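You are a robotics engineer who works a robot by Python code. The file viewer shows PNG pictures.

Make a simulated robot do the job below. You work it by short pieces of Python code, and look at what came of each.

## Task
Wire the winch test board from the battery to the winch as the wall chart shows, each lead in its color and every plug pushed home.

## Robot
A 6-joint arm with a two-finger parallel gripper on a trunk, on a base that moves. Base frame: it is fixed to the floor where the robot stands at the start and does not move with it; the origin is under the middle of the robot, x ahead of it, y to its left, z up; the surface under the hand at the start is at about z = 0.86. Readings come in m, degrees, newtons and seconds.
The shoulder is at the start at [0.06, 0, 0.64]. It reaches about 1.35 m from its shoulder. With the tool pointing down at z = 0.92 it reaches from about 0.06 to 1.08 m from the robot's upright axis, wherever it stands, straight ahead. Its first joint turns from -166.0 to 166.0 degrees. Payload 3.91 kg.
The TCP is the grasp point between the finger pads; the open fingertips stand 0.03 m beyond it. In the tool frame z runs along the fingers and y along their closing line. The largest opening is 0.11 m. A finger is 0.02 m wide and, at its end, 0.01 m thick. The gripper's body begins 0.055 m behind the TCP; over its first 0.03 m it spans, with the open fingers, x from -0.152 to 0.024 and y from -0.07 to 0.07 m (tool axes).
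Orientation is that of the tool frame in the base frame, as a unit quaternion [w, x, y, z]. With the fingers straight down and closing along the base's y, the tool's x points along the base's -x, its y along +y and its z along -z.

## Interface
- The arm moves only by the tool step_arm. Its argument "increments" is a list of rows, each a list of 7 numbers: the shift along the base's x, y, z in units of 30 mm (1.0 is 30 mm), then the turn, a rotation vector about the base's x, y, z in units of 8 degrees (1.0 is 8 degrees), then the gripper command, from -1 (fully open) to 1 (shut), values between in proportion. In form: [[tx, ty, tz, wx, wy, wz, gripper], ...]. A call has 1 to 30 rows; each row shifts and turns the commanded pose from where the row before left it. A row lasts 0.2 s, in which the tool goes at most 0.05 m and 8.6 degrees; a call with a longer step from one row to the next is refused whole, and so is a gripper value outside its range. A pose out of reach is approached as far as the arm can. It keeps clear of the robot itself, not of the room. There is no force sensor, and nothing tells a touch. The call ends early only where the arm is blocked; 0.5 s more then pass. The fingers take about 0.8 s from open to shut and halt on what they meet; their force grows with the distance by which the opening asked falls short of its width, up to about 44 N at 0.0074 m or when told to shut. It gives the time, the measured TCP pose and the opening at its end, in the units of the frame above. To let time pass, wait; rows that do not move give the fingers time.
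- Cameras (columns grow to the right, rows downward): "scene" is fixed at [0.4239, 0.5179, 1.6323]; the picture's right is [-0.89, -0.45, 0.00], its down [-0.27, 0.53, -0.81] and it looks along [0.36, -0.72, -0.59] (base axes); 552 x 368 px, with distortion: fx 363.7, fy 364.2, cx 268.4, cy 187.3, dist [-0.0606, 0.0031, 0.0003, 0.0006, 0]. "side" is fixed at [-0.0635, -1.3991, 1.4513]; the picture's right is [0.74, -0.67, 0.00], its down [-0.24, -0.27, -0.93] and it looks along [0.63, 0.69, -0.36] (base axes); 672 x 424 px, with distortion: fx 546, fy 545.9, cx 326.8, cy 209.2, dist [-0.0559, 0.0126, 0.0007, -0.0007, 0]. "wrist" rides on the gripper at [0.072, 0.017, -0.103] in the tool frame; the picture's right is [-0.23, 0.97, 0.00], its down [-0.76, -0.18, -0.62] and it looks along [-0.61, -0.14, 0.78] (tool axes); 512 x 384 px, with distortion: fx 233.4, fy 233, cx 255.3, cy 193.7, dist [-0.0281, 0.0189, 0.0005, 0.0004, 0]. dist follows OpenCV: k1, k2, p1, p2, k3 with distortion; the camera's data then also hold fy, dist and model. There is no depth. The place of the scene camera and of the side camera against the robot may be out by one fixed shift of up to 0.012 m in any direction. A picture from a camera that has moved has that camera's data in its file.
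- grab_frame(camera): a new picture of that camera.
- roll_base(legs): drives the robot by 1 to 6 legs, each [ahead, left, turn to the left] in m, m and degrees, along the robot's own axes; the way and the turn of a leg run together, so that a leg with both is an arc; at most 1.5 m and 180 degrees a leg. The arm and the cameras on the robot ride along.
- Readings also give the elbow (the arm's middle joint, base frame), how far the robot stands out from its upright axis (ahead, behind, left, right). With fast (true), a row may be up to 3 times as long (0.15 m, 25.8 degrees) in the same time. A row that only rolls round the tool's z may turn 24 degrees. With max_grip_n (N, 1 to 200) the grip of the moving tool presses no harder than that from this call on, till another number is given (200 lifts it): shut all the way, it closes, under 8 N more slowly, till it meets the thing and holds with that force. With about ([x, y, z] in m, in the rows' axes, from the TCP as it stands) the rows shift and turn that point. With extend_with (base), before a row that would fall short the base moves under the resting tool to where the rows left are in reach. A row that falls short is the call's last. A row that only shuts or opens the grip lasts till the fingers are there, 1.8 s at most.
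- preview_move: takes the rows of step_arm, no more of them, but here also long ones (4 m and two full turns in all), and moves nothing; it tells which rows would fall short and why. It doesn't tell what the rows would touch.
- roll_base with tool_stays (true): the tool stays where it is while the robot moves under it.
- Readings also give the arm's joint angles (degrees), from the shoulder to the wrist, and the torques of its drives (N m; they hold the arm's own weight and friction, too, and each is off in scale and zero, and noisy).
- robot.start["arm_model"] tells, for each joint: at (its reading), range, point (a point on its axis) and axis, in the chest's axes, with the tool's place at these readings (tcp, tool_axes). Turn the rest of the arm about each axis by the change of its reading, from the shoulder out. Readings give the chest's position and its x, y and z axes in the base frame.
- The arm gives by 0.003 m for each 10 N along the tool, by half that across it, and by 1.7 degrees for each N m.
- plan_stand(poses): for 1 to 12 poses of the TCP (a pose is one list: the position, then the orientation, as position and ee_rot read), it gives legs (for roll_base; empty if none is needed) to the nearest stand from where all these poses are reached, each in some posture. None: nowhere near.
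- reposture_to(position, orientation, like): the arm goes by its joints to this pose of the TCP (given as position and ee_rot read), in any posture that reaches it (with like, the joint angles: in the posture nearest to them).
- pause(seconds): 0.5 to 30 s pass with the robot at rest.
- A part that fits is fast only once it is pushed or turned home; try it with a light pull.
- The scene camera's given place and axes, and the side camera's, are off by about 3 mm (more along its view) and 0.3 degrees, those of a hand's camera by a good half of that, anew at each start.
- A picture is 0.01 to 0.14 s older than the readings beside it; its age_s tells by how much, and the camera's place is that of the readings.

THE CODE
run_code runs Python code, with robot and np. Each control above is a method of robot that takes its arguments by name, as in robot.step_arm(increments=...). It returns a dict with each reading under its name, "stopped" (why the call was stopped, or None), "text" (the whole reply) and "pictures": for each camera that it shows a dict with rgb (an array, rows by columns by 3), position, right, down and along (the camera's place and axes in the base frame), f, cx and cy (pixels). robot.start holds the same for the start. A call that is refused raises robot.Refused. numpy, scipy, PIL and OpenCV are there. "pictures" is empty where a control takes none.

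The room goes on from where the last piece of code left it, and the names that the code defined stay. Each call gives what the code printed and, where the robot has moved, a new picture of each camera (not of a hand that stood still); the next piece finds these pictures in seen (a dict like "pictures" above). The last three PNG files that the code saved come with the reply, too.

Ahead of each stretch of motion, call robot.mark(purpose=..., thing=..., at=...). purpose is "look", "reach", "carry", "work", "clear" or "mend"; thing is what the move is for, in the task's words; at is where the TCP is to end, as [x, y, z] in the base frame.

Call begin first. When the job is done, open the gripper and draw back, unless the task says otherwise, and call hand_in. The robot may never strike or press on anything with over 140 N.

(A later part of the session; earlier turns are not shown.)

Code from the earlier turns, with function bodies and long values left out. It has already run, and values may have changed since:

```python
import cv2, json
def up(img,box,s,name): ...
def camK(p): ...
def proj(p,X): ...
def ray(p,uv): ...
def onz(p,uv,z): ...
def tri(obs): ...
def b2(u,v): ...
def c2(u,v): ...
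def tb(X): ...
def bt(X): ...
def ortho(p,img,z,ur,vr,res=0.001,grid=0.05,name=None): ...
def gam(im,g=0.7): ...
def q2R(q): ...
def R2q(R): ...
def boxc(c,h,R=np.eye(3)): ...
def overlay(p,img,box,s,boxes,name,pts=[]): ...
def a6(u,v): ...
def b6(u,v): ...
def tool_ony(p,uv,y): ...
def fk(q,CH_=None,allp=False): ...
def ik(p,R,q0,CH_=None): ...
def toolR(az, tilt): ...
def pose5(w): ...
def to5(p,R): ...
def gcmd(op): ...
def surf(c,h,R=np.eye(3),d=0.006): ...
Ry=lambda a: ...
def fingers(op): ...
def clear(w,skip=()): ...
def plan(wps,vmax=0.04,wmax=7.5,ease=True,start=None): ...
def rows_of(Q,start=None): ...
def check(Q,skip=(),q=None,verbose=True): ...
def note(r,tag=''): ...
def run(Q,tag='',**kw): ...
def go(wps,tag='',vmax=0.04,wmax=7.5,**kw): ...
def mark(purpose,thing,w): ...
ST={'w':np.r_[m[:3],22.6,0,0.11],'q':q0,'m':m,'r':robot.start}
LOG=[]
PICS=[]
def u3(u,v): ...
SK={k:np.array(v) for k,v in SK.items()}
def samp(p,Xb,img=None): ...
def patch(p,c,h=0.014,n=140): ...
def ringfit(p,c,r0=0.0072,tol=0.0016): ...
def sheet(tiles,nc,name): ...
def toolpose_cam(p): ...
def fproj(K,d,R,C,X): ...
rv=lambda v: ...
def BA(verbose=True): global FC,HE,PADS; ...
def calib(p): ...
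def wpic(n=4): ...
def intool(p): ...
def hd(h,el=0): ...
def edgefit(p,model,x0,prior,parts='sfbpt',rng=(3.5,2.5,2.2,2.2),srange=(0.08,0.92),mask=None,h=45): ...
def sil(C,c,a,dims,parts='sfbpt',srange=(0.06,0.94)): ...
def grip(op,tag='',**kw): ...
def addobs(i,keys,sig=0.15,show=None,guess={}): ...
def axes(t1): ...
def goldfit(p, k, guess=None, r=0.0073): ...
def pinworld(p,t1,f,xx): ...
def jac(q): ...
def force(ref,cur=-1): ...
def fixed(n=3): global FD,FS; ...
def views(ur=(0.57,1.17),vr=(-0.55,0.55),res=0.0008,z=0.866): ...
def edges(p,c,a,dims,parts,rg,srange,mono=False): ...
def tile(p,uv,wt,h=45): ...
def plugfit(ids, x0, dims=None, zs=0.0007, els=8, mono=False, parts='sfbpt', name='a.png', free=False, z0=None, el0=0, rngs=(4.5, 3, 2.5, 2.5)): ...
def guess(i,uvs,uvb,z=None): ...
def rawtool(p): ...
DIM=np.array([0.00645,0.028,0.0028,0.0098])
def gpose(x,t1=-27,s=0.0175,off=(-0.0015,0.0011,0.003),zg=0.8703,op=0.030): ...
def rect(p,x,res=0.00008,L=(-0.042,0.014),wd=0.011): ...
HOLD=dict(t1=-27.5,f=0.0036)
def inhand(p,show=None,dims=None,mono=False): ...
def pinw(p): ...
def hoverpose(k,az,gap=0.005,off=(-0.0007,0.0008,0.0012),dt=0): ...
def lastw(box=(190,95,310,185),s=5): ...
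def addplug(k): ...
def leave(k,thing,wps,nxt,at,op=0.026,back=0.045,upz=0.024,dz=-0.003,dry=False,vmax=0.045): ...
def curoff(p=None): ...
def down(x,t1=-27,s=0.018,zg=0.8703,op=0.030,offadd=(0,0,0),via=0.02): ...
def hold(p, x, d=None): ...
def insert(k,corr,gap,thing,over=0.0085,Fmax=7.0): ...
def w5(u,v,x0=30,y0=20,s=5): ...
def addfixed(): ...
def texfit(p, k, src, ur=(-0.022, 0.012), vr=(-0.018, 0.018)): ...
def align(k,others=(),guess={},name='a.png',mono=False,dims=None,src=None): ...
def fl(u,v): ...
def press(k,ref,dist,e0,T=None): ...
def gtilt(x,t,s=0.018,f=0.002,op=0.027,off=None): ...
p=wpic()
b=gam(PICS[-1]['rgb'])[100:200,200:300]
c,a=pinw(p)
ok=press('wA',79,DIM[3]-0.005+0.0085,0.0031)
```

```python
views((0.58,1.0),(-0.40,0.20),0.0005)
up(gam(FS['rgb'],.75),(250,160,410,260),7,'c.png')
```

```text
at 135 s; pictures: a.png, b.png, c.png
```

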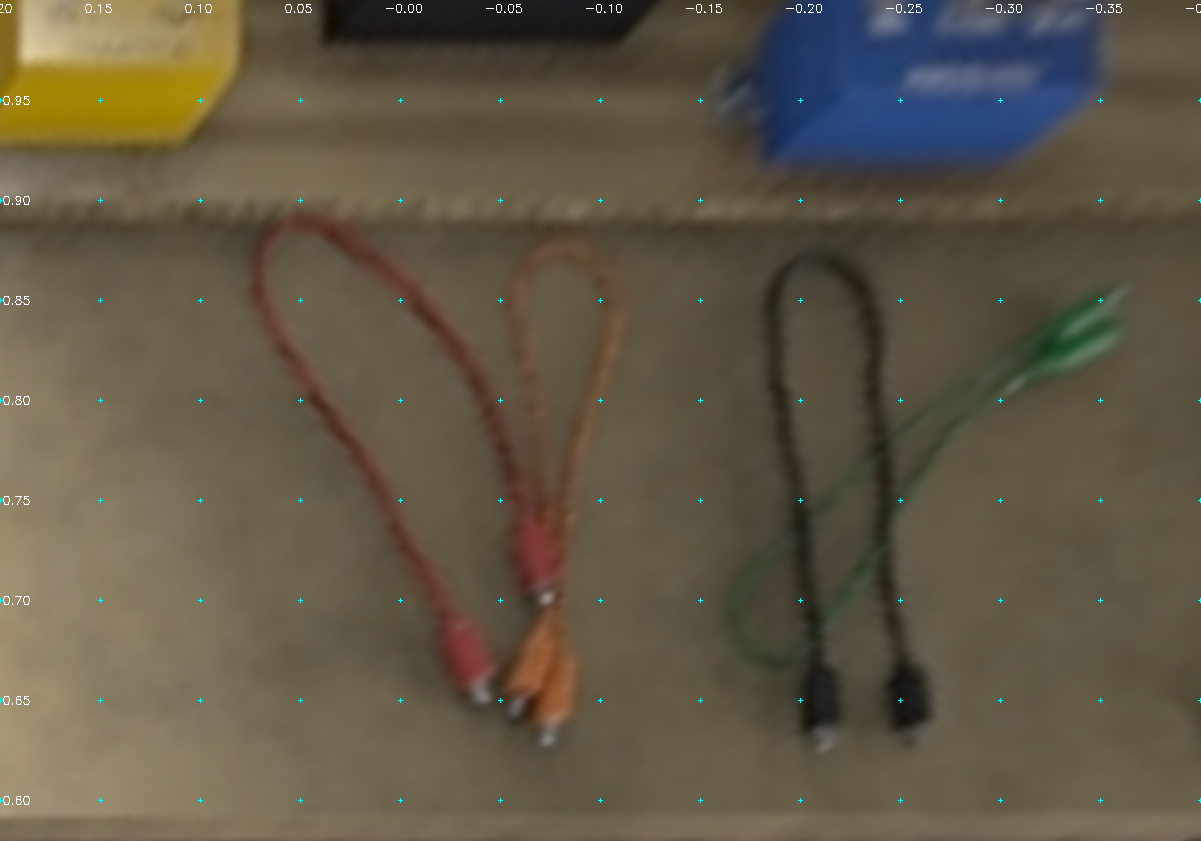

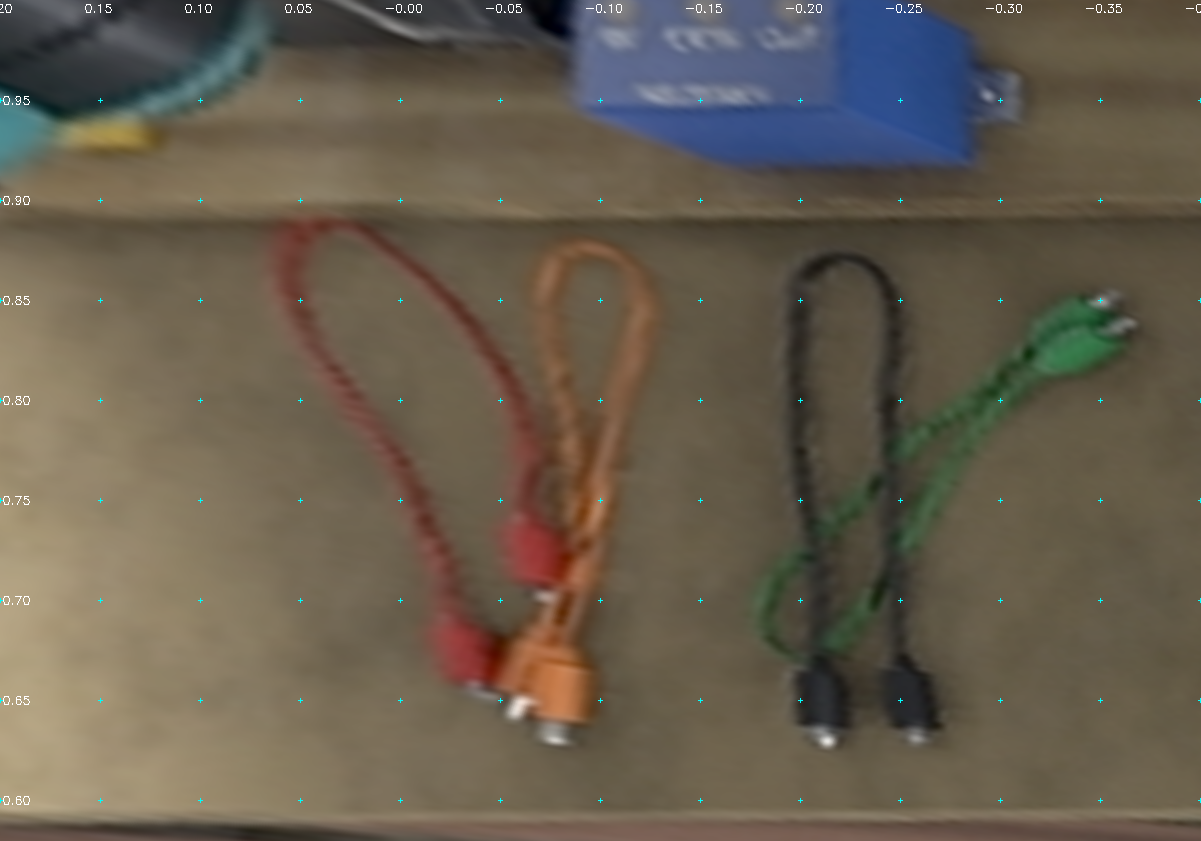

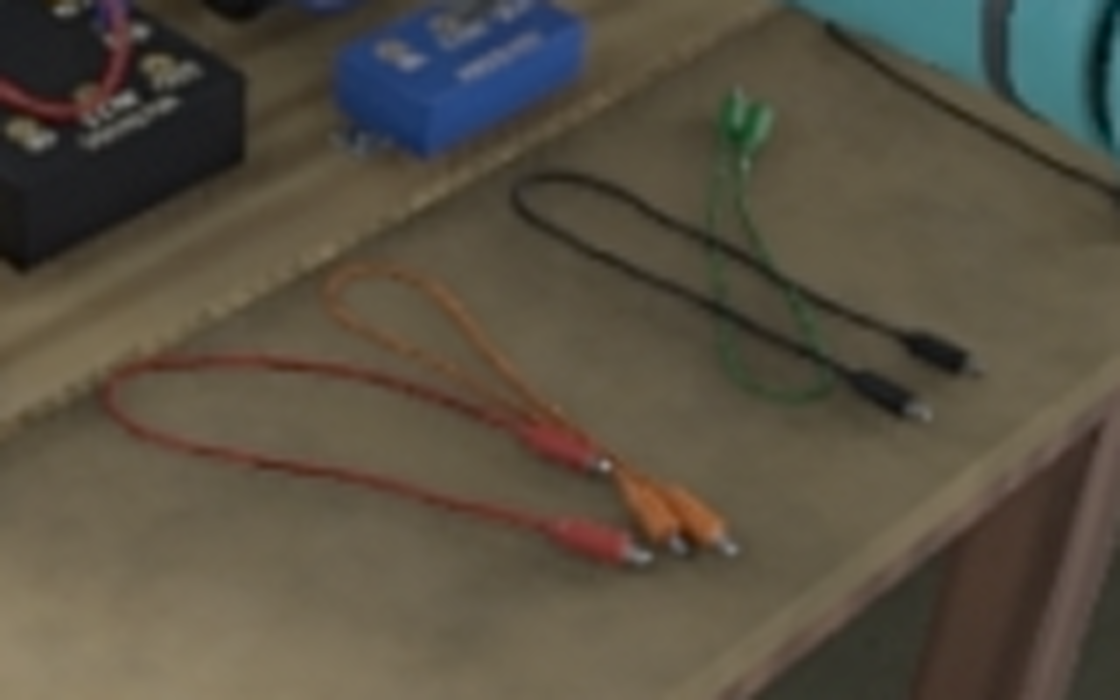

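```python
for i,l in enumerate(LOG):
    if any(l.get('tag','').startswith(s) for s in('close','hov','mid','view')): print(i,l['tag'],l['w'].round(3))
addplug('wA')
def seatpose(k,az,tilt,s=0.016,op=0.026):
    return np.r_[SK[k]+[0,0,s]-0.004*hd(az),az,tilt,op]
for k in['AUX','IN+','IN-','OUT-','B-','bat-']:
    print(k)
    for t in(63,70,77,84):
        print('  t',t,[ (az,)+(lambda c:(round(c[0][0]*1e3) if isinstance(c[0],tuple) else c,))(sorted([(v,kk) for kk,v in clear(seatpose(k,az,t)).items() if kk[0]!='fing' or kk[1].startswith('p')])[:1]) for az in(-40,-20,0,20,40)] if isinstance(clear(seatpose(k,0,t)),dict) else clear(seatpose(k,0,t)))
```

```text
arm', 'pwA'), (0.6835, 'cam', 'pwA'), (0.7053, 'brkarm', 'pwB'), (0.7123, 'neck', 'wbar'), (0.7207, 'fing', 'wbar'), (0.7222, 'camarm', 'pwB'), (0.7227, 'cam', 'pwB'), (0.7277, 'brk', 'wbar'), (0.7517, 'brkarm', 'wbar'), (0.7652, 'cam', 'wbar'), (0.766, 'camarm', 'wbar')]
  t 77 [(0.0051, 'fing', 'batt'), (0.0398, 'cam', 'board'), (0.0501, 'fing', 'sill'), (0.0518, 'cam', 'table'), (0.0546, 'body', 'batt'), (0.0652, 'camarm', 'board'), (0.0701, 'fing', 'frame'), (0.0712, 'fing', 'pbat+'), (0.0772, 'camarm', 'table'), (0.0786, 'body', 'pbat+'), (0.0897, 'neck', 'batt'), (0.0959, 'neck', 'board'), (0.1001, 'fing', 'board'), (0.1001, 'fing', 'wall'), (0.1056, 'body', 'board'), (0.1079, 'neck', 'table'), (0.1105, 'cam', 'batt'), (0.1121, 'fing', 'table'), (0.1176, 'body', 'table'), (0.1178, 'camarm', 'batt'), (0.1206, 'neck', 'pbat+'), (0.1245, 'brk', 'frame'), (0.1298, 'body', 'sill'), (0.1303, 'brk', 'pbat+'), (0.1333, 'brk', 'batt'), (0.136, 'brkarm', 'batt'), (0.1391, 'body', 'brkr'), (0.1457, 'brk', 'sill'), (0.1497, 'body', 'frame'), (0.1519, 'body', 'pBAT'), (0.1545, 'brk', 'wall'), (0.155, 'fing', 'brkr'), (0.1596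, 'fing', 'pBAT'), (0.1626, 'neck', 'sill'), (0.1683, 'brkarm', 'pbat+'), (0.1742, 'brkarm', 'board'), (0.1752, 'neck', 'brkr'), (0.1764, 'cam', 'pbat+'), (0.1764, 'camarm', 'pbat+'), (0.1797, 'body', 'wall'), (0.1798, 'neck', 'frame'), (0.186, 'body', 'conn'), (0.1862, 'brkarm', 'table'), (0.1942, 'neck', 'pBAT'), (0.1984, 'brkarm', 'sill'), (0.2008, 'cam', 'sill'), (0.2033, 'camarm', 'sill'), (0.2041, 'brkarm', 'frame'), (0.2069, 'neck', 'conn'), (0.2098, 'neck', 'wall'), (0.215, 'cam', 'brkr'), (0.2205, 'cam', 'frame'), (0.2227, 'brk', 'board'), (0.2233, 'camarm', 'frame'), (0.2241, 'brk', 'pBAT'), (0.227, 'fing', 'conn'), (0.2276, 'camarm', 'brkr'), (0.2341, 'brkarm', 'wall'), (0.2347, 'brk', 'table'), (0.2355, 'brk', 'brkr'), (0.2418, 'cam', 'pBAT'), (0.2439, 'brkarm', 'brkr'), (0.2475, 'cam', 'wall'), (0.2477, 'cam', 'conn'), (0.2489, 'camarm', 'pBAT'), (0.2499, 'body', 'pOUT+'), (0.2499, 'brkarm', 'pBAT'), (0.2504, 'camarm', 'conn'), (0.2533, 'camarm', 'wall'), (0.2679, 'brkarm', 'conn'), (0.2784, 'neck', 'pOUT+'), (0.2795, 'brk', 'conn'), (0.292, 'fing', 'pOUT+'), (0.3209, 'brk', 'pOUT+'), (0.3285, 'cam', 'pOUT+'), (0.3286, 'brkarm', 'pOUT+'), (0.3323, 'camarm', 'pOUT+'), (0.3541, 'body', 'cont'), (0.3792, 'neck', 'cont'), (0.381, 'body', 'pB+'), (0.3957, 'fing', 'cont'), (0.4107, 'fing', 'pB+'), (0.4156, 'neck', 'pB+'), (0.4231, 'brk', 'cont'), (0.4267, 'cam', 'cont'), (0.4287, 'brkarm', 'cont'), (0.4302, 'camarm', 'cont'), (0.4341, 'brk', 'pB+'), (0.4615, 'brkarm', 'pB+'), (0.4681, 'cam', 'pB+'), (0.4704, 'body', 'pMB'), (0.4715, 'camarm', 'pB+'), (0.4777, 'body', 'pMA'), (0.5009, 'neck', 'pMB'), (0.5082, 'fing', 'pMB'), (0.51, 'fing', 'pMA'), (0.5106, 'neck', 'pMA'), (0.5227, 'brk', 'pMB'), (0.5282, 'brk', 'pMA'), (0.5436, 'brkarm', 'pMB'), (0.5521, 'cam', 'pMB'),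 (0.5545, 'brkarm', 'pMA'), (0.5547, 'camarm', 'pMB'), (0.5552, 'body', 'winch'), (0.5627, 'cam', 'pMA'), (0.5658, 'camarm', 'pMA'), (0.5698, 'body', 'recv'), (0.5809, 'body', 'wbox'), (0.5843, 'neck', 'winch'), (0.5936, 'neck', 'recv'), (0.5949, 'fing', 'winch'), (0.597, 'body', 'pwA'), (0.6077, 'brk', 'winch'), (0.6104, 'neck', 'wbox'), (0.6132, 'fing', 'recv'), (0.6194, 'fing', 'wbox'), (0.6265, 'brkarm', 'winch'), (0.6272, 'neck', 'pwA'), (0.6282, 'brk', 'wbox'), (0.6323, 'brk', 'recv'), (0.6337, 'fing', 'pwA'), (0.6346, 'cam', 'winch'), (0.6369, 'body', 'pwB'), (0.6373, 'camarm', 'winch'), (0.6385, 'cam', 'recv'), (0.6387, 'brk', 'pwA'), (0.6388, 'brkarm', 'recv'), (0.6402, 'camarm', 'recv'), (0.6506, 'brkarm', 'wbox'), (0.6619, 'cam', 'wbox'), (0.664, 'camarm', 'wbox'), (0.6668, 'neck', 'pwB'), (0.667, 'brkarm', 'pwA'), (0.674, 'fing', 'pwB'), (0.6784, 'brk', 'pwB'), (0.6829, 'body', 'wbar'), (0.6833, 'camarm', 'pwA'), (0.6834, 'cam', 'pwA'), (0.7063, 'brkarm', 'pwB'), (0.7124, 'neck', 'wbar'), (0.7207, 'fing', 'wbar'), (0.7226, 'cam', 'pwB'), (0.7226, 'camarm', 'pwB'), (0.7277, 'brk', 'wbar'), (0.7517, 'brkarm', 'wbar'), (0.764, 'cam', 'wbar'), (0.7661, 'camarm', 'wbar')]
  t 84 [(0.0055, 'fing', 'batt'), (0.0201, 'cam', 'board'), (0.0321, 'cam', 'table'), (0.0464, 'camarm', 'board'), (0.0512, 'fing', 'sill'), (0.052, 'body', 'batt'), (0.0584, 'camarm', 'table'), (0.0712, 'fing', 'frame'), (0.0715, 'fing', 'pbat+'), (0.0809, 'body', 'pbat+'), (0.0813, 'neck', 'board'), (0.087, 'neck', 'batt'), (0.0933, 'neck', 'table'), (0.0955, 'body', 'board'), (0.1005, 'fing', 'board'), (0.1012, 'fing', 'wall'), (0.1022, 'cam', 'batt'), (0.1075, 'body', 'table'), (0.1125, 'fing', 'table'), (0.1156, 'camarm', 'batt'), (0.1228, 'neck', 'pbat+'), (0.1292, 'brk', 'batt'), (0.1316,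 'brk', 'pbat+'), (0.1324, 'brkarm', 'batt'), (0.1338, 'body', 'brkr'), (0.1343, 'body', 'sill'), (0.1416, 'brk', 'frame'), (0.1495, 'body', 'pBAT'), (0.1531, 'brk', 'sill'), (0.1539, 'fing', 'brkr'), (0.1543, 'body', 'frame'), (0.1566, 'brkarm', 'board'), (0.1591, 'fing', 'pBAT'), (0.168, 'neck', 'sill'), (0.1686, 'brkarm', 'table'), (0.1692, 'neck', 'brkr'), (0.1704, 'brkarm', 'pbat+'), (0.1716, 'brk', 'wall'), (0.1749, 'cam', 'pbat+'), (0.1758, 'camarm', 'pbat+'), (0.1827, 'body', 'conn'), (0.1843, 'body', 'wall'), (0.1872, 'neck', 'frame'), (0.1916, 'neck', 'pBAT'), (0.1965, 'cam', 'sill'), (0.2025, 'camarm', 'sill'), (0.2034, 'neck', 'conn'), (0.204, 'brkarm', 'sill'), (0.2097, 'cam', 'brkr'), (0.2136, 'brk', 'board'), (0.2158, 'cam', 'frame'), (0.2172, 'neck', 'wall'), (0.218, 'brkarm', 'frame'), (0.2218, 'camarm', 'brkr'), (0.2225, 'camarm', 'frame'), (0.2238, 'brk', 'pBAT'), (0.2256, 'brk', 'table'), (0.2258, 'fing', 'conn'), (0.2322, 'brk', 'brkr'), (0.2365, 'cam', 'pBAT'), (0.2384, 'brkarm', 'brkr'), (0.2392, 'cam', 'wall'), (0.2465, 'camarm', 'pBAT'), (0.2474, 'cam', 'conn'), (0.248, 'brkarm', 'pBAT'), (0.248, 'brkarm', 'wall'), (0.2488, 'body', 'pOUT+'), (0.2488, 'camarm', 'conn'), (0.2525, 'camarm', 'wall'), (0.2598, 'brkarm', 'conn'), (0.2737, 'brk', 'conn'), (0.2772, 'neck', 'pOUT+'), (0.2914, 'fing', 'pOUT+'), (0.317, 'brk', 'pOUT+'), (0.3254, 'brkarm', 'pOUT+'), (0.3269, 'cam', 'pOUT+'), (0.331, 'camarm', 'pOUT+'), (0.3528, 'body', 'cont'), (0.3776, 'neck', 'cont'), (0.3805, 'body', 'pB+'), (0.3954, 'fing', 'cont'), (0.4105, 'fing', 'pB+'), (0.415, 'neck', 'pB+'), (0.4196, 'brk', 'cont'), (0.425, 'brkarm', 'cont'), (0.4257, 'cam', 'cont'), (0.4289, 'camarm', 'cont'), (0.4344, 'brk', 'pB+'), (0.461, 'brkarm', 'pB+'), (0.4657, 'cam', 'pB+'), (0.47, 'body',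 'pMB'), (0.4708, 'camarm', 'pB+'), (0.4773, 'body', 'pMA'), (0.5003, 'neck', 'pMB'), (0.5081, 'fing', 'pMB'), (0.5099, 'fing', 'pMA'), (0.5101, 'neck', 'pMA'), (0.5218, 'brk', 'pMB'), (0.5284, 'brk', 'pMA'), (0.5428, 'brkarm', 'pMB'), (0.5507, 'cam', 'pMB'), (0.5541, 'brkarm', 'pMA'), (0.5542, 'camarm', 'pMB'), (0.5548, 'body', 'winch'), (0.5608, 'cam', 'pMA'), (0.5652, 'camarm', 'pMA'), (0.5687, 'body', 'recv'), (0.5808, 'body', 'wbox'), (0.5837, 'neck', 'winch'), (0.5922, 'neck', 'recv'), (0.5948, 'fing', 'winch'), (0.5976, 'body', 'pwA'), (0.6066, 'brk', 'winch'), (0.6103, 'neck', 'wbox'), (0.612, 'fing', 'recv'), (0.6194, 'fing', 'wbox'), (0.6254, 'brkarm', 'winch'), (0.6278, 'brk', 'wbox'), (0.6281, 'neck', 'pwA'), (0.6293, 'brk', 'recv'), (0.6332, 'cam', 'winch'), (0.6338, 'fing', 'pwA'), (0.6352, 'brkarm', 'recv'), (0.6366, 'camarm', 'winch'), (0.6374, 'body', 'pwB'), (0.6384, 'cam', 'recv'), (0.6394, 'brk', 'pwA'), (0.6395, 'camarm', 'recv'), (0.6503, 'brkarm', 'wbox'), (0.6604, 'cam', 'wbox'), (0.6638, 'camarm', 'wbox'), (0.6676, 'neck', 'pwB'), (0.668, 'brkarm', 'pwA'), (0.674, 'fing', 'pwB'), (0.6791, 'brk', 'pwB'), (0.6829, 'body', 'wbar'), (0.6832, 'cam', 'pwA'), (0.6832, 'camarm', 'pwA'), (0.7072, 'brkarm', 'pwB'), (0.7124, 'neck', 'wbar'), (0.7207, 'fing', 'wbar'), (0.7224, 'cam', 'pwB'), (0.7225, 'camarm', 'pwB'), (0.7277, 'brk', 'wbar'), (0.7518, 'brkarm', 'wbar'), (0.7626, 'cam', 'wbar'), (0.7659, 'camarm', 'wbar')]
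at 135 s; pictures: none, as the robot has not moved
```

```python
for i,l in enumerate(LOG):
    if any(l.get('tag','').startswith(s) for s in('close','hov','mid','view')): print(i,l['tag'],l['w'].round(3))
def mc(w):
    c=[x for x in clear(w) if x[1]!='fing' or x[2].startswith('p')][0];return '%3d %s/%s'%(c[0]*1e3,c[1],c[2])
def table(keys,ts=(63,70,77,84),azs=(-40,-20,0,20,40)):
    for k in keys:
        print(k)
        for t in ts: print('  t',t,' | '.join('%d: %s'%(az,mc(seatpose(k,az,t))) for az in azs))
table(['AUX','IN+','IN-','OUT-','B-'])
```

```text
5 close [  0.818   0.152   0.868  88.8   -27.      0.   ]
6 midBAT [ 1.02   0.275  0.985 14.    42.     0.   ]
7 hovBAT [ 1.083  0.274  0.938 11.    63.     0.   ]
13 viewR3b [ 0.852  0.232  0.94  30.     3.     0.03 ]
15 close [  0.845   0.228   0.867  38.246 -24.      0.   ]
16 midbat+ [ 1.     0.342  1.04  19.    42.     0.   ]
17 hovbat+ [ 1.065  0.357  0.999 17.    62.5    0.   ]
23 view [ 0.665 -0.338  0.935 30.    -8.     0.03 ]
25 close [  0.656  -0.34    0.869  31.984 -27.      0.   ]
26 midB+ [ 1.025  0.014  1.005  3.    42.     0.   ]
27 hovB+ [ 1.087  0.019  0.959  2.    63.205  0.   ]
32 view [ 0.885 -0.115  0.975 24.     3.     0.03 ]
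34 close [  0.869  -0.2     0.87   28.5   -12.      0.   ]
35 midOUT+ [ 0.94   0.112  1.    26.    44.     0.   ]
36 hovOUT+ [ 1.     0.136  0.944 40.    68.7    0.   ]
41 view [  0.733   0.2     0.935 -88.    -10.      0.03 ]
43 close [  0.733   0.201   0.867 -88.691 -27.      0.   ]
45 midwB [  1.015  -0.232   1.05  -12.     46.      0.   ]
48 hovwB [  1.077  -0.243   1.013 -46.     62.874   0.   ]
54 view [ 0.838 -0.155  0.94  68.    -8.     0.03 ]
56 close [  0.833  -0.169   0.868  62.866 -27.      0.   ]
57 midMA [ 1.025 -0.1    1.005 17.    44.     0.   ]
58 hovMA [ 1.087 -0.082  0.957 10.    62.853  0.   ]
63 view [  0.84   -0.18    0.965 -35.      2.      0.028]
66 close [  0.893  -0.146   0.877 -37.273   0.      0.   ]
67 midMB [  0.995  -0.078   0.995 -10.     38.      0.   ]
68 hovMB [ 1.047 -0.081  0.958 -6.    53.     0.   ]
73 view [ 0.872 -0.128  0.919 43.8    1.     0.027]
76 close [ 0.871 -0.122  0.869 38.    -5.     0.   ]
77 midwA [ 1.018 -0.217  1.059 10.    54.     0.   ]
78 hovwA [ 1.078 -0.207  1.029 10.    75.7    0.   ]
79 hovwA2 [ 1.078 -0.206  1.009 10.    75.7    0.   ]
AUX
  t 63 -40: -17 body/batt | -20:   0 fing/pBAT | 0:   9 fing/pBAT | 20: -10 cam/conn | 40: -14 cam/conn
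  t 70 -40: -19 body/batt | -20:   2 fing/pBAT | 0:   3 cam/board | 20: -16 cam/conn | 40: -21 cam/conn
  t 77 -40: -19 body/batt | -20: -11 cam/board | 0: -11 cam/board | 20: -15 cam/conn | 40: -20 cam/conn
  t 84 -40: -24 cam/table | -20: -24 cam/table | 0: -24 cam/table | 20: -24 cam/table | 40: -24 cam/table
IN+
  t 63 -40:  27 fing/pOUT+ | -20:  24 fing/pOUT+ | 0:  22 fing/pOUT+ | 20:  14 fing/pOUT+ | 40:   4 fing/pOUT+
  t 70 -40:   7 cam/board | -20:  17 cam/table | 0:  17 cam/table | 20:  14 fing/pOUT+ | 40:   4 fing/pOUT+
  t 77 -40:  -9 cam/board | -20:  -3 cam/table | 0:  -3 cam/table | 20:  -3 cam/table | 40:  -3 cam/table
  t 84 -40: -22 cam/table | -20: -22 cam/table | 0: -22 cam/table | 20: -22 cam/table | 40: -22 cam/table
IN-
  t 63 -40:  39 cam/table | -20:  39 cam/table | 0:  39 cam/table | 20:  36 fing/pOUT+ | 40:  32 body/conn
  t 70 -40:  17 cam/table | -20:  17 cam/table | 0:  17 cam/table | 20:  17 cam/table | 40:  17 cam/table
  t 77 -40:  -3 cam/table | -20:  -3 cam/table | 0:  -3 cam/table | 20:  -3 cam/table | 40:  -3 cam/table
  t 84 -40: -22 cam/table | -20: -22 cam/table | 0: -22 cam/table | 20: -22 cam/table | 40: -22 cam/table
OUT-
  t 63 -40:  18 fing/pOUT+ | -20:  26 fing/pOUT+ | 0:  31 fing/pOUT+ | 20:  26 fing/pOUT+ | 40:  18 fing/pOUT+
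  t 70 -40:  17 cam/table | -20:  17 cam/table | 0:  17 cam/table | 20:  17 cam/table | 40:  17 cam/table
  t 77 -40:  -3 cam/table | -20:  -3 cam/table | 0:  -3 cam/table | 20:  -3 cam/table | 40:  -3 cam/table
  t 84 -40: -22 cam/table | -20: -22 cam/table | 0: -22 cam/table | 20: -22 cam/table | 40: -22 cam/table
B-
  t 63 -40:   1 cam/conn | -20:  15 cam/conn | 0:  31 fing/pB+ | 20:  26 fing/pB+ | 40:  11 body/pMB
  t 70 -40: -15 cam/conn | -20:  12 cam/conn | 0:  25 body/cont | 20:  21 body/cont | 40:  10 body/pMB
  t 77 -40: -20 cam/conn | -20:   0 cam/board | 0:   6 cam/board | 20:   3 cam/board | 40:   0 cam/board
  t 84 -40: -21 cam/conn | -20:  -9 cam/board | 0:  -8 cam/board | 20:  -9 cam/board | 40:  -9 cam/board
at 135 s; pictures: none, as the robot has not moved
```

```python
view=np.array([0.676,-0.031,0.935,21,-8,0.024])
leave('wA','yellow plug in winch A',[np.array([0.90,-0.165,1.04,15,45,0.024]),np.array([0.73,-0.06,0.98,20,8,0.024]),view],'red lead plug',np.array([0.675,-0.031,0.8703,21,-27,0.024]),op=0.024,dz=-0.002,upz=0.028,dry=True)
```

```text
14 rows; clearance [((0.0064, 0), ('fing', 'pwA')), ((0.0082, 0), ('fing', 'pwB')), ((0.0169, 0), ('fing', 'wbox')), ((0.0371, 0), ('cam', 'recv')), ((0.0579, 1), ('fing', 'winch'))] 
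  q end [ 26.   6.   0.  96.  -3.  86. -24.] max dq [ 2.  4.  0.  2. 15.  6. 13.]
at 135 s; pictures: none, as the robot has not moved
```

```python
leave('wA','yellow plug in winch A',[np.array([0.90,-0.165,1.04,15,45,0.024]),np.array([0.73,-0.06,0.98,20,8,0.024]),view],'red lead plug',np.array([0.675,-0.031,0.8703,21,-27,0.024]),op=0.024,dz=-0.002,upz=0.028)
p=wpic();up(gam(p['rgb']),(150,20,370,185),5,'a.png')
```

```text
14 rows; clearance [((0.0064, 0), ('fing', 'pwA')), ((0.0082, 0), ('fing', 'pwB')), ((0.0169, 0), ('fing', 'wbox')), ((0.0371, 0), ('cam', 'recv')), ((0.0579, 1), ('fing', 'winch'))] 
  q end [ 26.   6.   0.  96.  -3.  86. -24.] max dq [ 2.  4.  0.  2. 15.  6. 13.]
[83 open] t=136.2 meas [ 1.0773 -0.2052  0.9958] [ 9.9 75.7  0.3] err mm [0.  1.  0.8] op 0.0243 stop None tq [0.97, -50.63, -1.39, -24.4, 1.16, 0.1, 0.59]
[84 view] t=139.6 meas [ 0.6767 -0.0321  0.9359] [21.  -8.  -0.3] err mm [ 0.7 -1.1  0.9] op 0.0243 stop None tq [0.33, -29.45, -0.6, -23.23, 0.0, -0.04, 0.42]
pic 55
   cam-cmd [-0.1 -0.4  1.9] [ 0.   -0.04 -0.31]
at 140 s; pictures: scene, wrist, side, a.png
```

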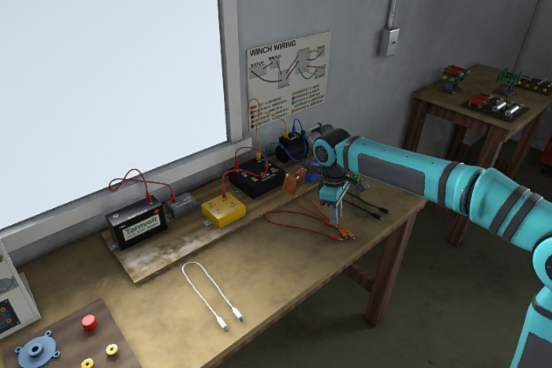

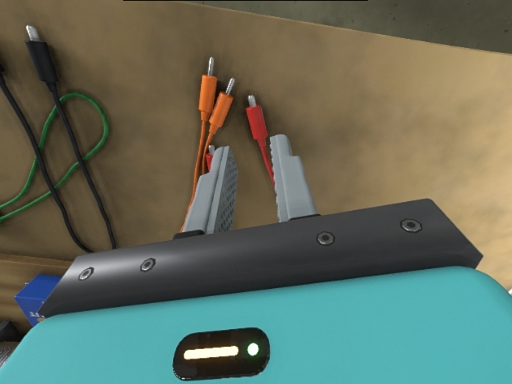

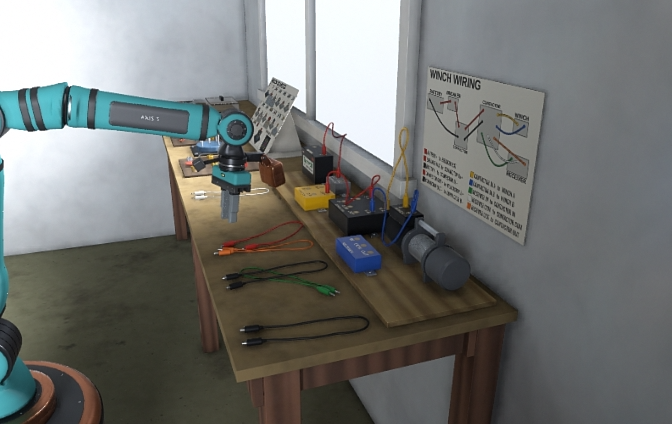

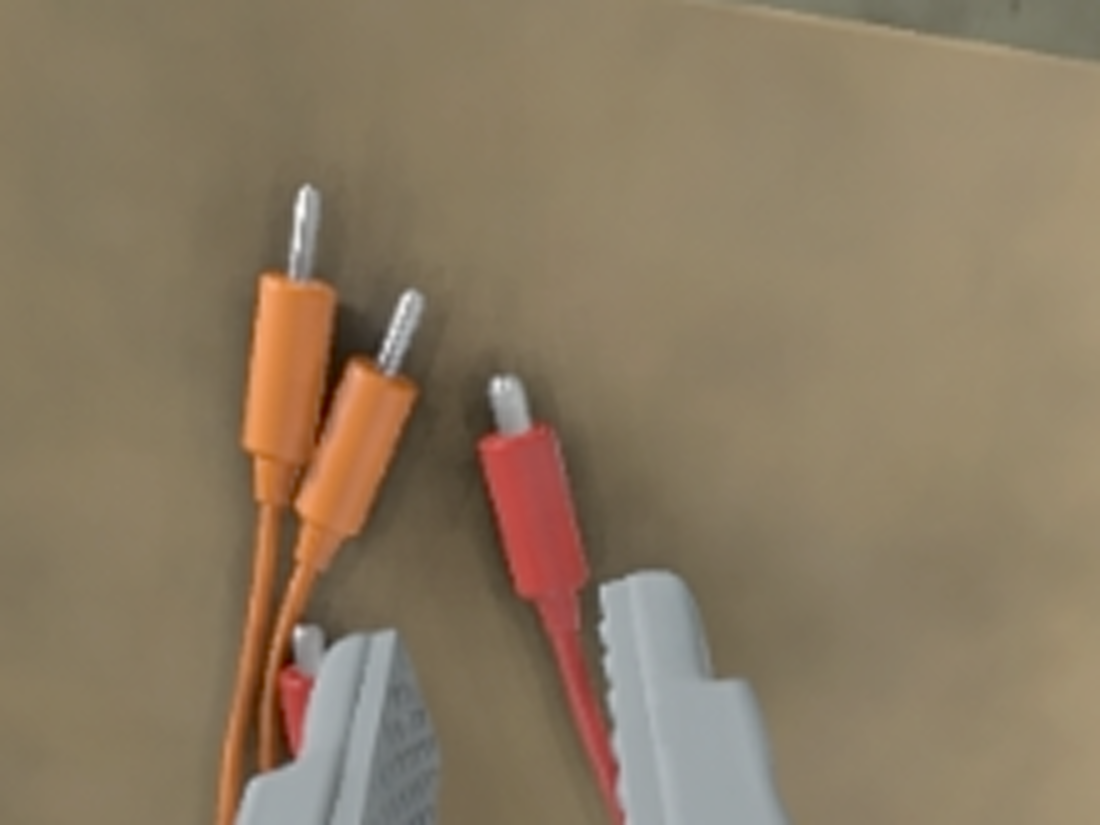

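```python
i=55
px=lambda X,Y,box=(150,20),s=5:(box[0]+X/s-0.5,box[1]+Y/s-0.5)
x,_=plugfit([i],guess(i,px(517,435),px(552,592)),els=0.3,name='a.png');print(x)
xo1=plugfit([i],guess(i,px(298,282),px(280,455)),els=0.3,name='b.png',free=True,dims=np.array([.00645,.028,.002,.015]));print(xo1)
xo2=plugfit([i],guess(i,px(385,372),px(327,522)),els=0.3,name='c.png',free=True,dims=np.array([.00645,.028,.002,.015]));print(xo2)
```

```text
plug [ 0.6585 -0.0372  0.8657] head -158.0 el -0.0 sd [0.5 0.5 0.8 0.3 0.3] dims [ 6.33 27.15  2.97  9.87] d [ 0.  -0.  -0.2] res 0.09
[   0.6585   -0.0372    0.8657 -157.9841   -0.0108]
plug [ 0.6399 -0.0751  0.866 ] head 175.6 el -0.0 sd [0.5 0.5 0.7 0.4 0.3] dims [ 6.29 29.71  2.05 13.89] d [-0. -0.  0.] res 0.13
(array([  0.6399,  -0.0751,   0.866 , 175.6036,  -0.0216]), array([[-0., -0.,  0.]]))
plug [ 0.6519 -0.06    0.866 ] head 162.4 el -0.0 sd [0.5 0.5 0.7 0.4 0.3] dims [ 5.86 27.4   2.23 14.02] d [ 0.  0. -0.] res 0.12
(array([  0.6519,  -0.06  ,   0.866 , 162.4217,  -0.0087]), array([[ 0.,  0., -0.]]))
at 140 s; pictures: a.png, b.png, c.png
```

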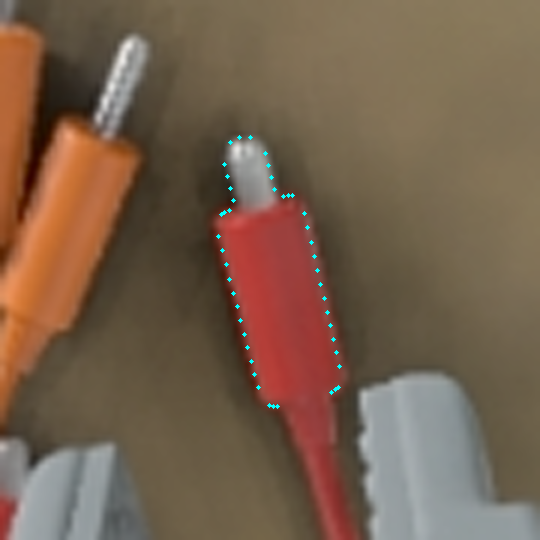

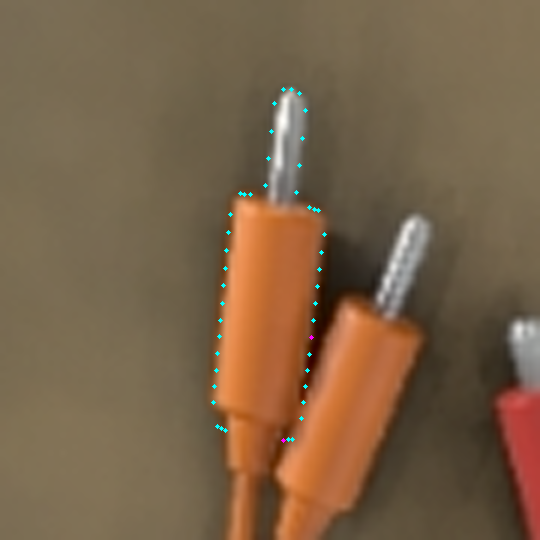

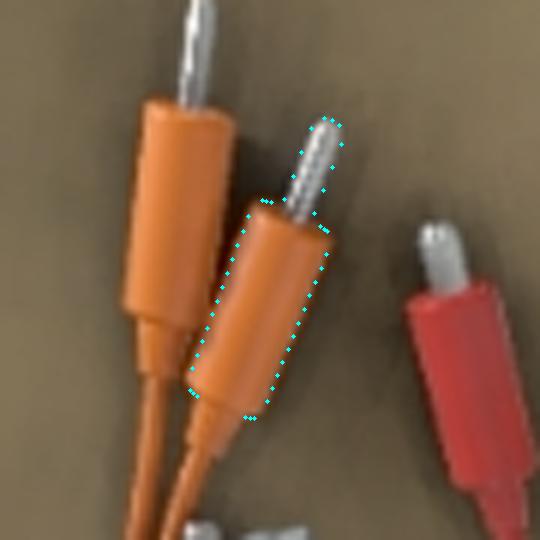

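```python
DIMT=np.array([.00635,.0275,.002,.014])
p=down(x,t1=-27,op=0.024)
x,dd=plugfit([55,56],x,els=0.3);hold(p,x,dd[1]*[1,1,0])
```

```text
grasp cmd [  0.6753  -0.0301   0.8684  22.0159 -27.       0.024 ]
5 rows; clearance [((-0.0006, 4), ('fing', 'table')), ((0.0195, 4), ('brk', 'table')), ((0.0521, 4), ('brk', 'board')), ((0.0688, 4), ('body', 'table'))] 
  q end [ 24.  14.   0.  95. -10.  96. -22.] max dq [1. 2. 0. 0. 2. 3. 1.]
[85 at] t=140.9 meas [ 0.6748 -0.03    0.8698] [ 22.1 -26.9  -0.2] err mm [-0.5  0.1  1.4] op 0.0243 stop None tq [0.88, -37.25, -1.17, -22.21, 0.07, 0.22, 0.51]
pic 56
   cam-cmd [-1.2  0.9  1.9] [ 0.1   0.04 -0.18]
plug [ 0.6575 -0.0373  0.8661] head -157.6 el -0.1 sd [1.  0.4 0.7 0.2 0.3] dims [ 6.31 27.65  3.    9.61] d [ 0.8 -0.  -0.6 -0.8  0.   1. ] res 0.16
hold t1 -27.0 f 4.2 s 19.1 y -0.9 yaw -0.3
at 141 s; pictures: scene, wrist, side, a.png
```

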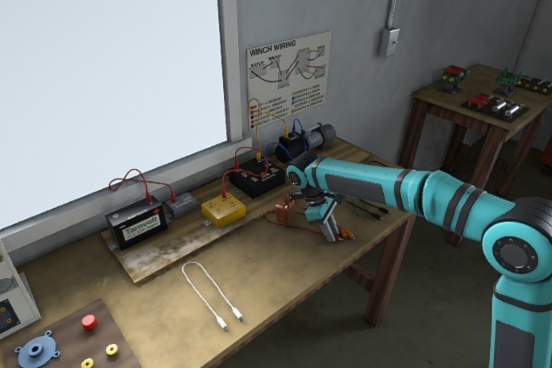

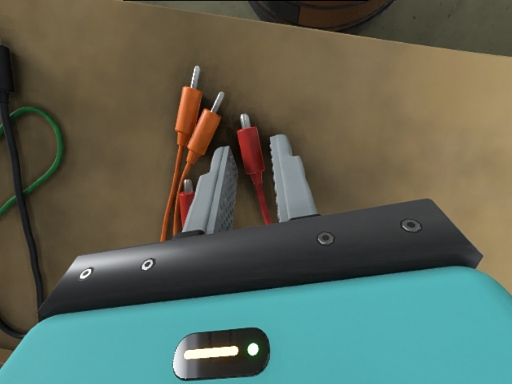

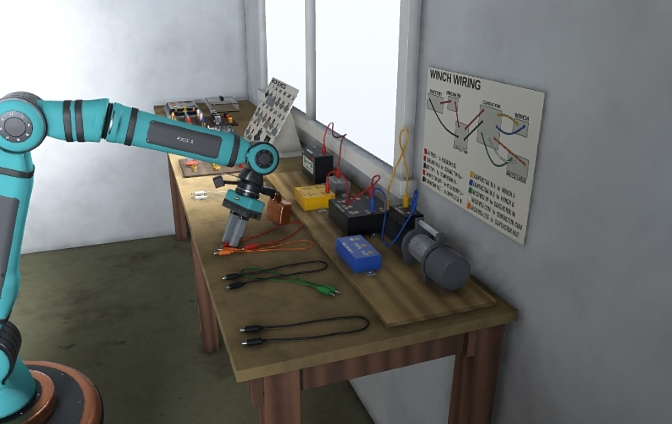

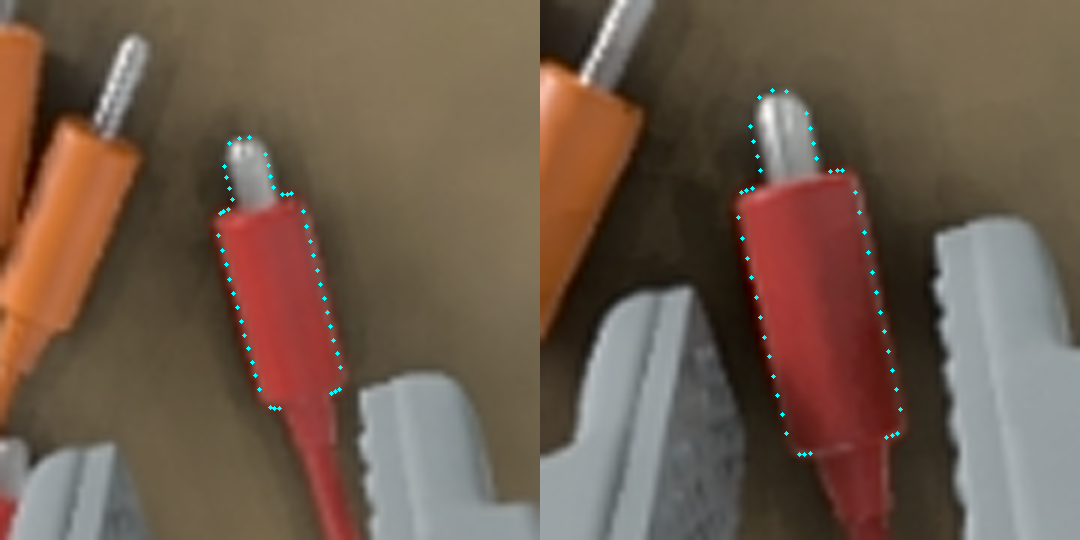

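```python
grip(0,'close')
HOLD['f']=0.0045
w=ST['w'].copy()
wps=[w+[0,0.004,0.035,0,3,0],np.array([0.72,0.11,1.0,16,-5,0]),np.array([0.84,0.31,1.07,10,22,0])]
Q=plan(wps,vmax=0.04);check(Q)
mark('carry','red lead plug to breaker AUX',seatpose('AUX',0,63));run(Q,'arc')
views((0.58,1.12),(-0.25,0.55),0.0007)
```

```text
[86 close] t=141.4 meas [ 0.6752 -0.0298  0.8696] [ 22.1 -26.9  -0.2] err mm [-0.1  0.3  1.2] op 0.0113 stop None tq [1.52, -35.87, -0.92, -21.61, 0.26, 0.27, 0.45]
13 rows; clearance [((0.0173, 0), ('fing', 'table')), ((0.0408, 0), ('brk', 'table')), ((0.0679, 0), ('brk', 'board')), ((0.0879, 0), ('body', 'table')), ((0.1176, 1), ('brk', 'conn'))] 
  q end [ 1. 16.  0. 70. -4. 73. 12.] max dq [2. 2. 0. 3. 2. 3. 4.]
[87 arc] t=145.1 meas [0.8403 0.3117 1.0708] [ 9.9 22.1 -0.3] err mm [0.3 1.7 0.8] op 0.0114 stop None tq [1.09, -39.64, -1.34, -22.73, 0.26, -0.82, 0.44]
at 147 s; pictures: scene, wrist, side, a.png, b.png
```

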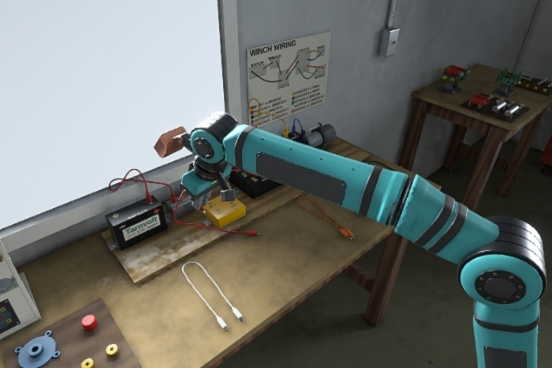

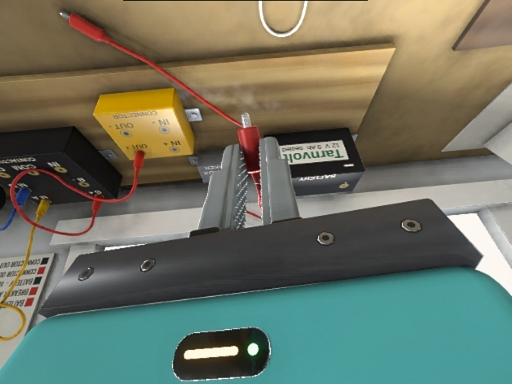

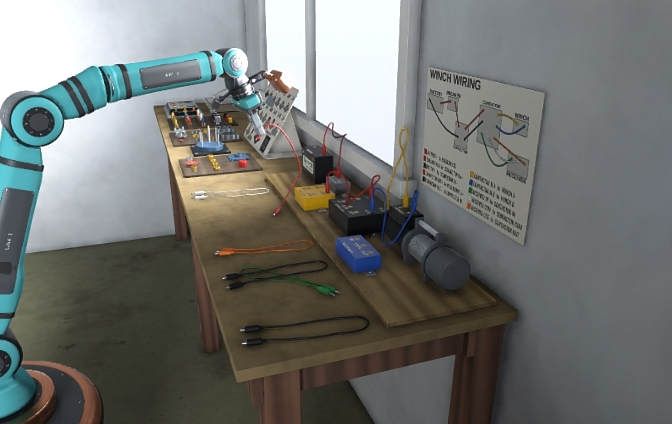

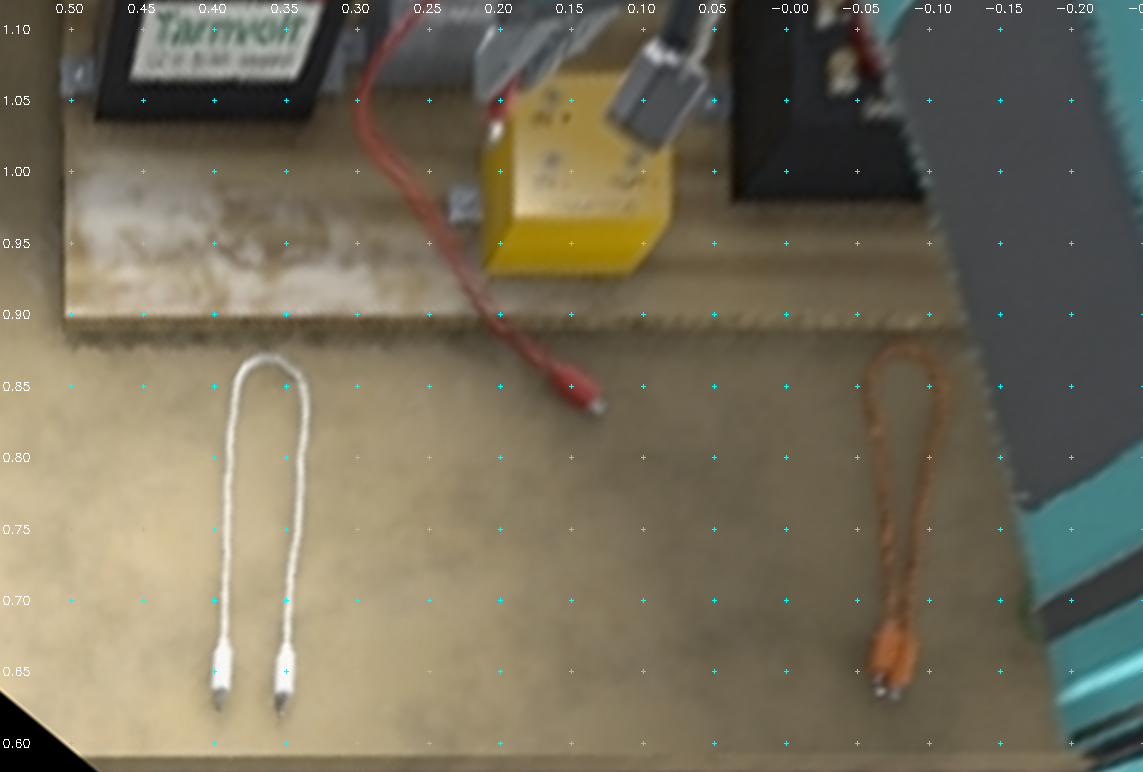

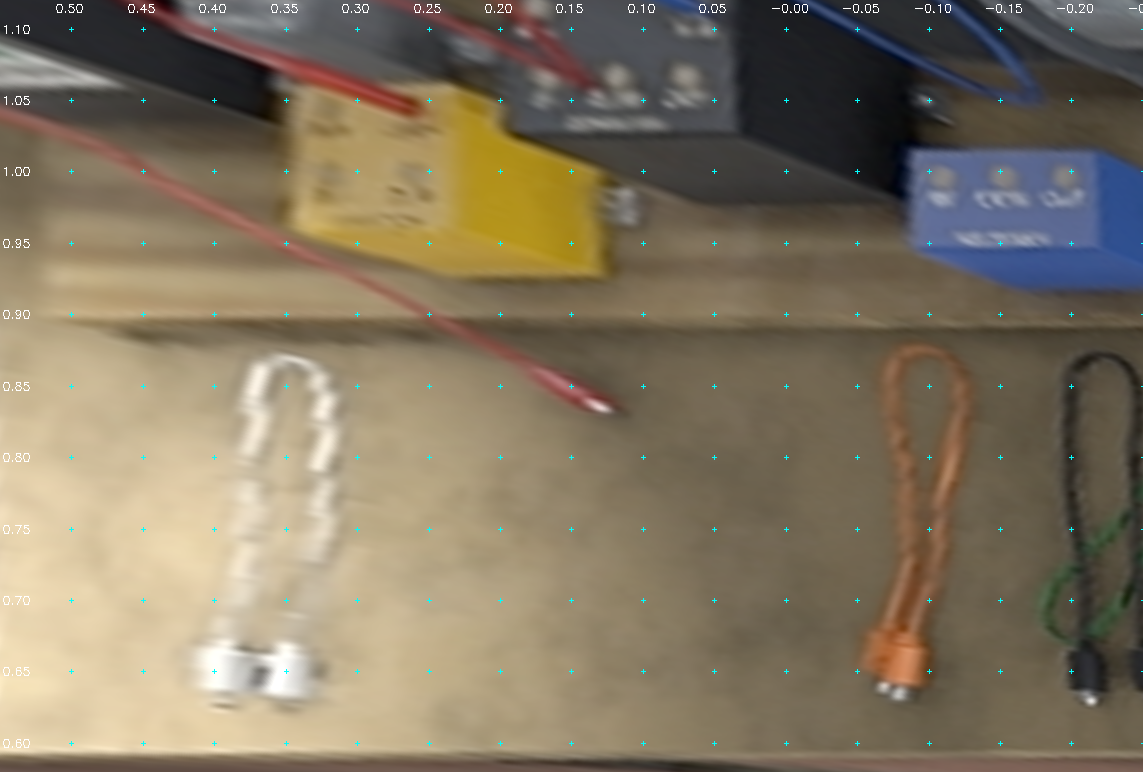

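```python
mid=np.array([1.02,0.24,0.985,0,44,0])
print([ (round(c[0]*1e3),)+c[1:] for c in clear(seatpose('AUX',0,63))[:5]]);print([ (round(c[0]*1e3),)+c[1:] for c in clear(seatpose('AUX',-4,63))[:5]])
Q=plan([np.array([0.94,0.29,1.025,4,35,0]),mid],vmax=0.035);check(Q)
run(Q,'midAUX');p=wpic();i=len(PICS)-1
addobs(i,['AUX'],show='b.png');BA(False);inhand(p)
overlay(p,gam(p['rgb']),(140,30,380,210),5,[],'a.png',[bt(SK['AUX']),bt(SK['BAT'])])
```

```text
[(4, 'fing', 'brkr'), (10, 'fing', 'pBAT'), (20, 'cam', 'conn'), (20, 'body', 'pOUT+'), (23, 'camarm', 'conn')]
[(4, 'fing', 'brkr'), (9, 'fing', 'pBAT'), (25, 'cam', 'board'), (26, 'body', 'pOUT+'), (28, 'neck', 'conn')]
8 rows; clearance [((0.0617, 7), ('fing', 'conn')), ((0.0634, 7), ('fing', 'pBAT')), ((0.0727, 5), ('fing', 'batt')), ((0.0733, 7), ('fing', 'brkr')), ((0.0932, 5), ('fing', 'pbat+'))] 
  q end [  7.  24.   0.  72. -16.  42.  23.] max dq [1. 1. 0. 0. 2. 5. 2.]
[88 midAUX] t=148.7 meas [1.0192 0.2405 0.9842] [-0.1 43.7  0. ] err mm [-0.8  0.5 -0.8] op 0.0114 stop None tq [0.56, -48.45, -0.81, -24.19, 0.03, -1.07, 0.54]
pic 57
   cam-cmd [-1.2  0.1 -0.2] [-0.16 -0.31 -0.  ]
57 AUX d mm [-1.   0.4  0. ] r 6.79 e 0.1
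in hand s 19.4 y -0.4
at 149 s; pictures: scene, wrist, side, b.png, a.png
```

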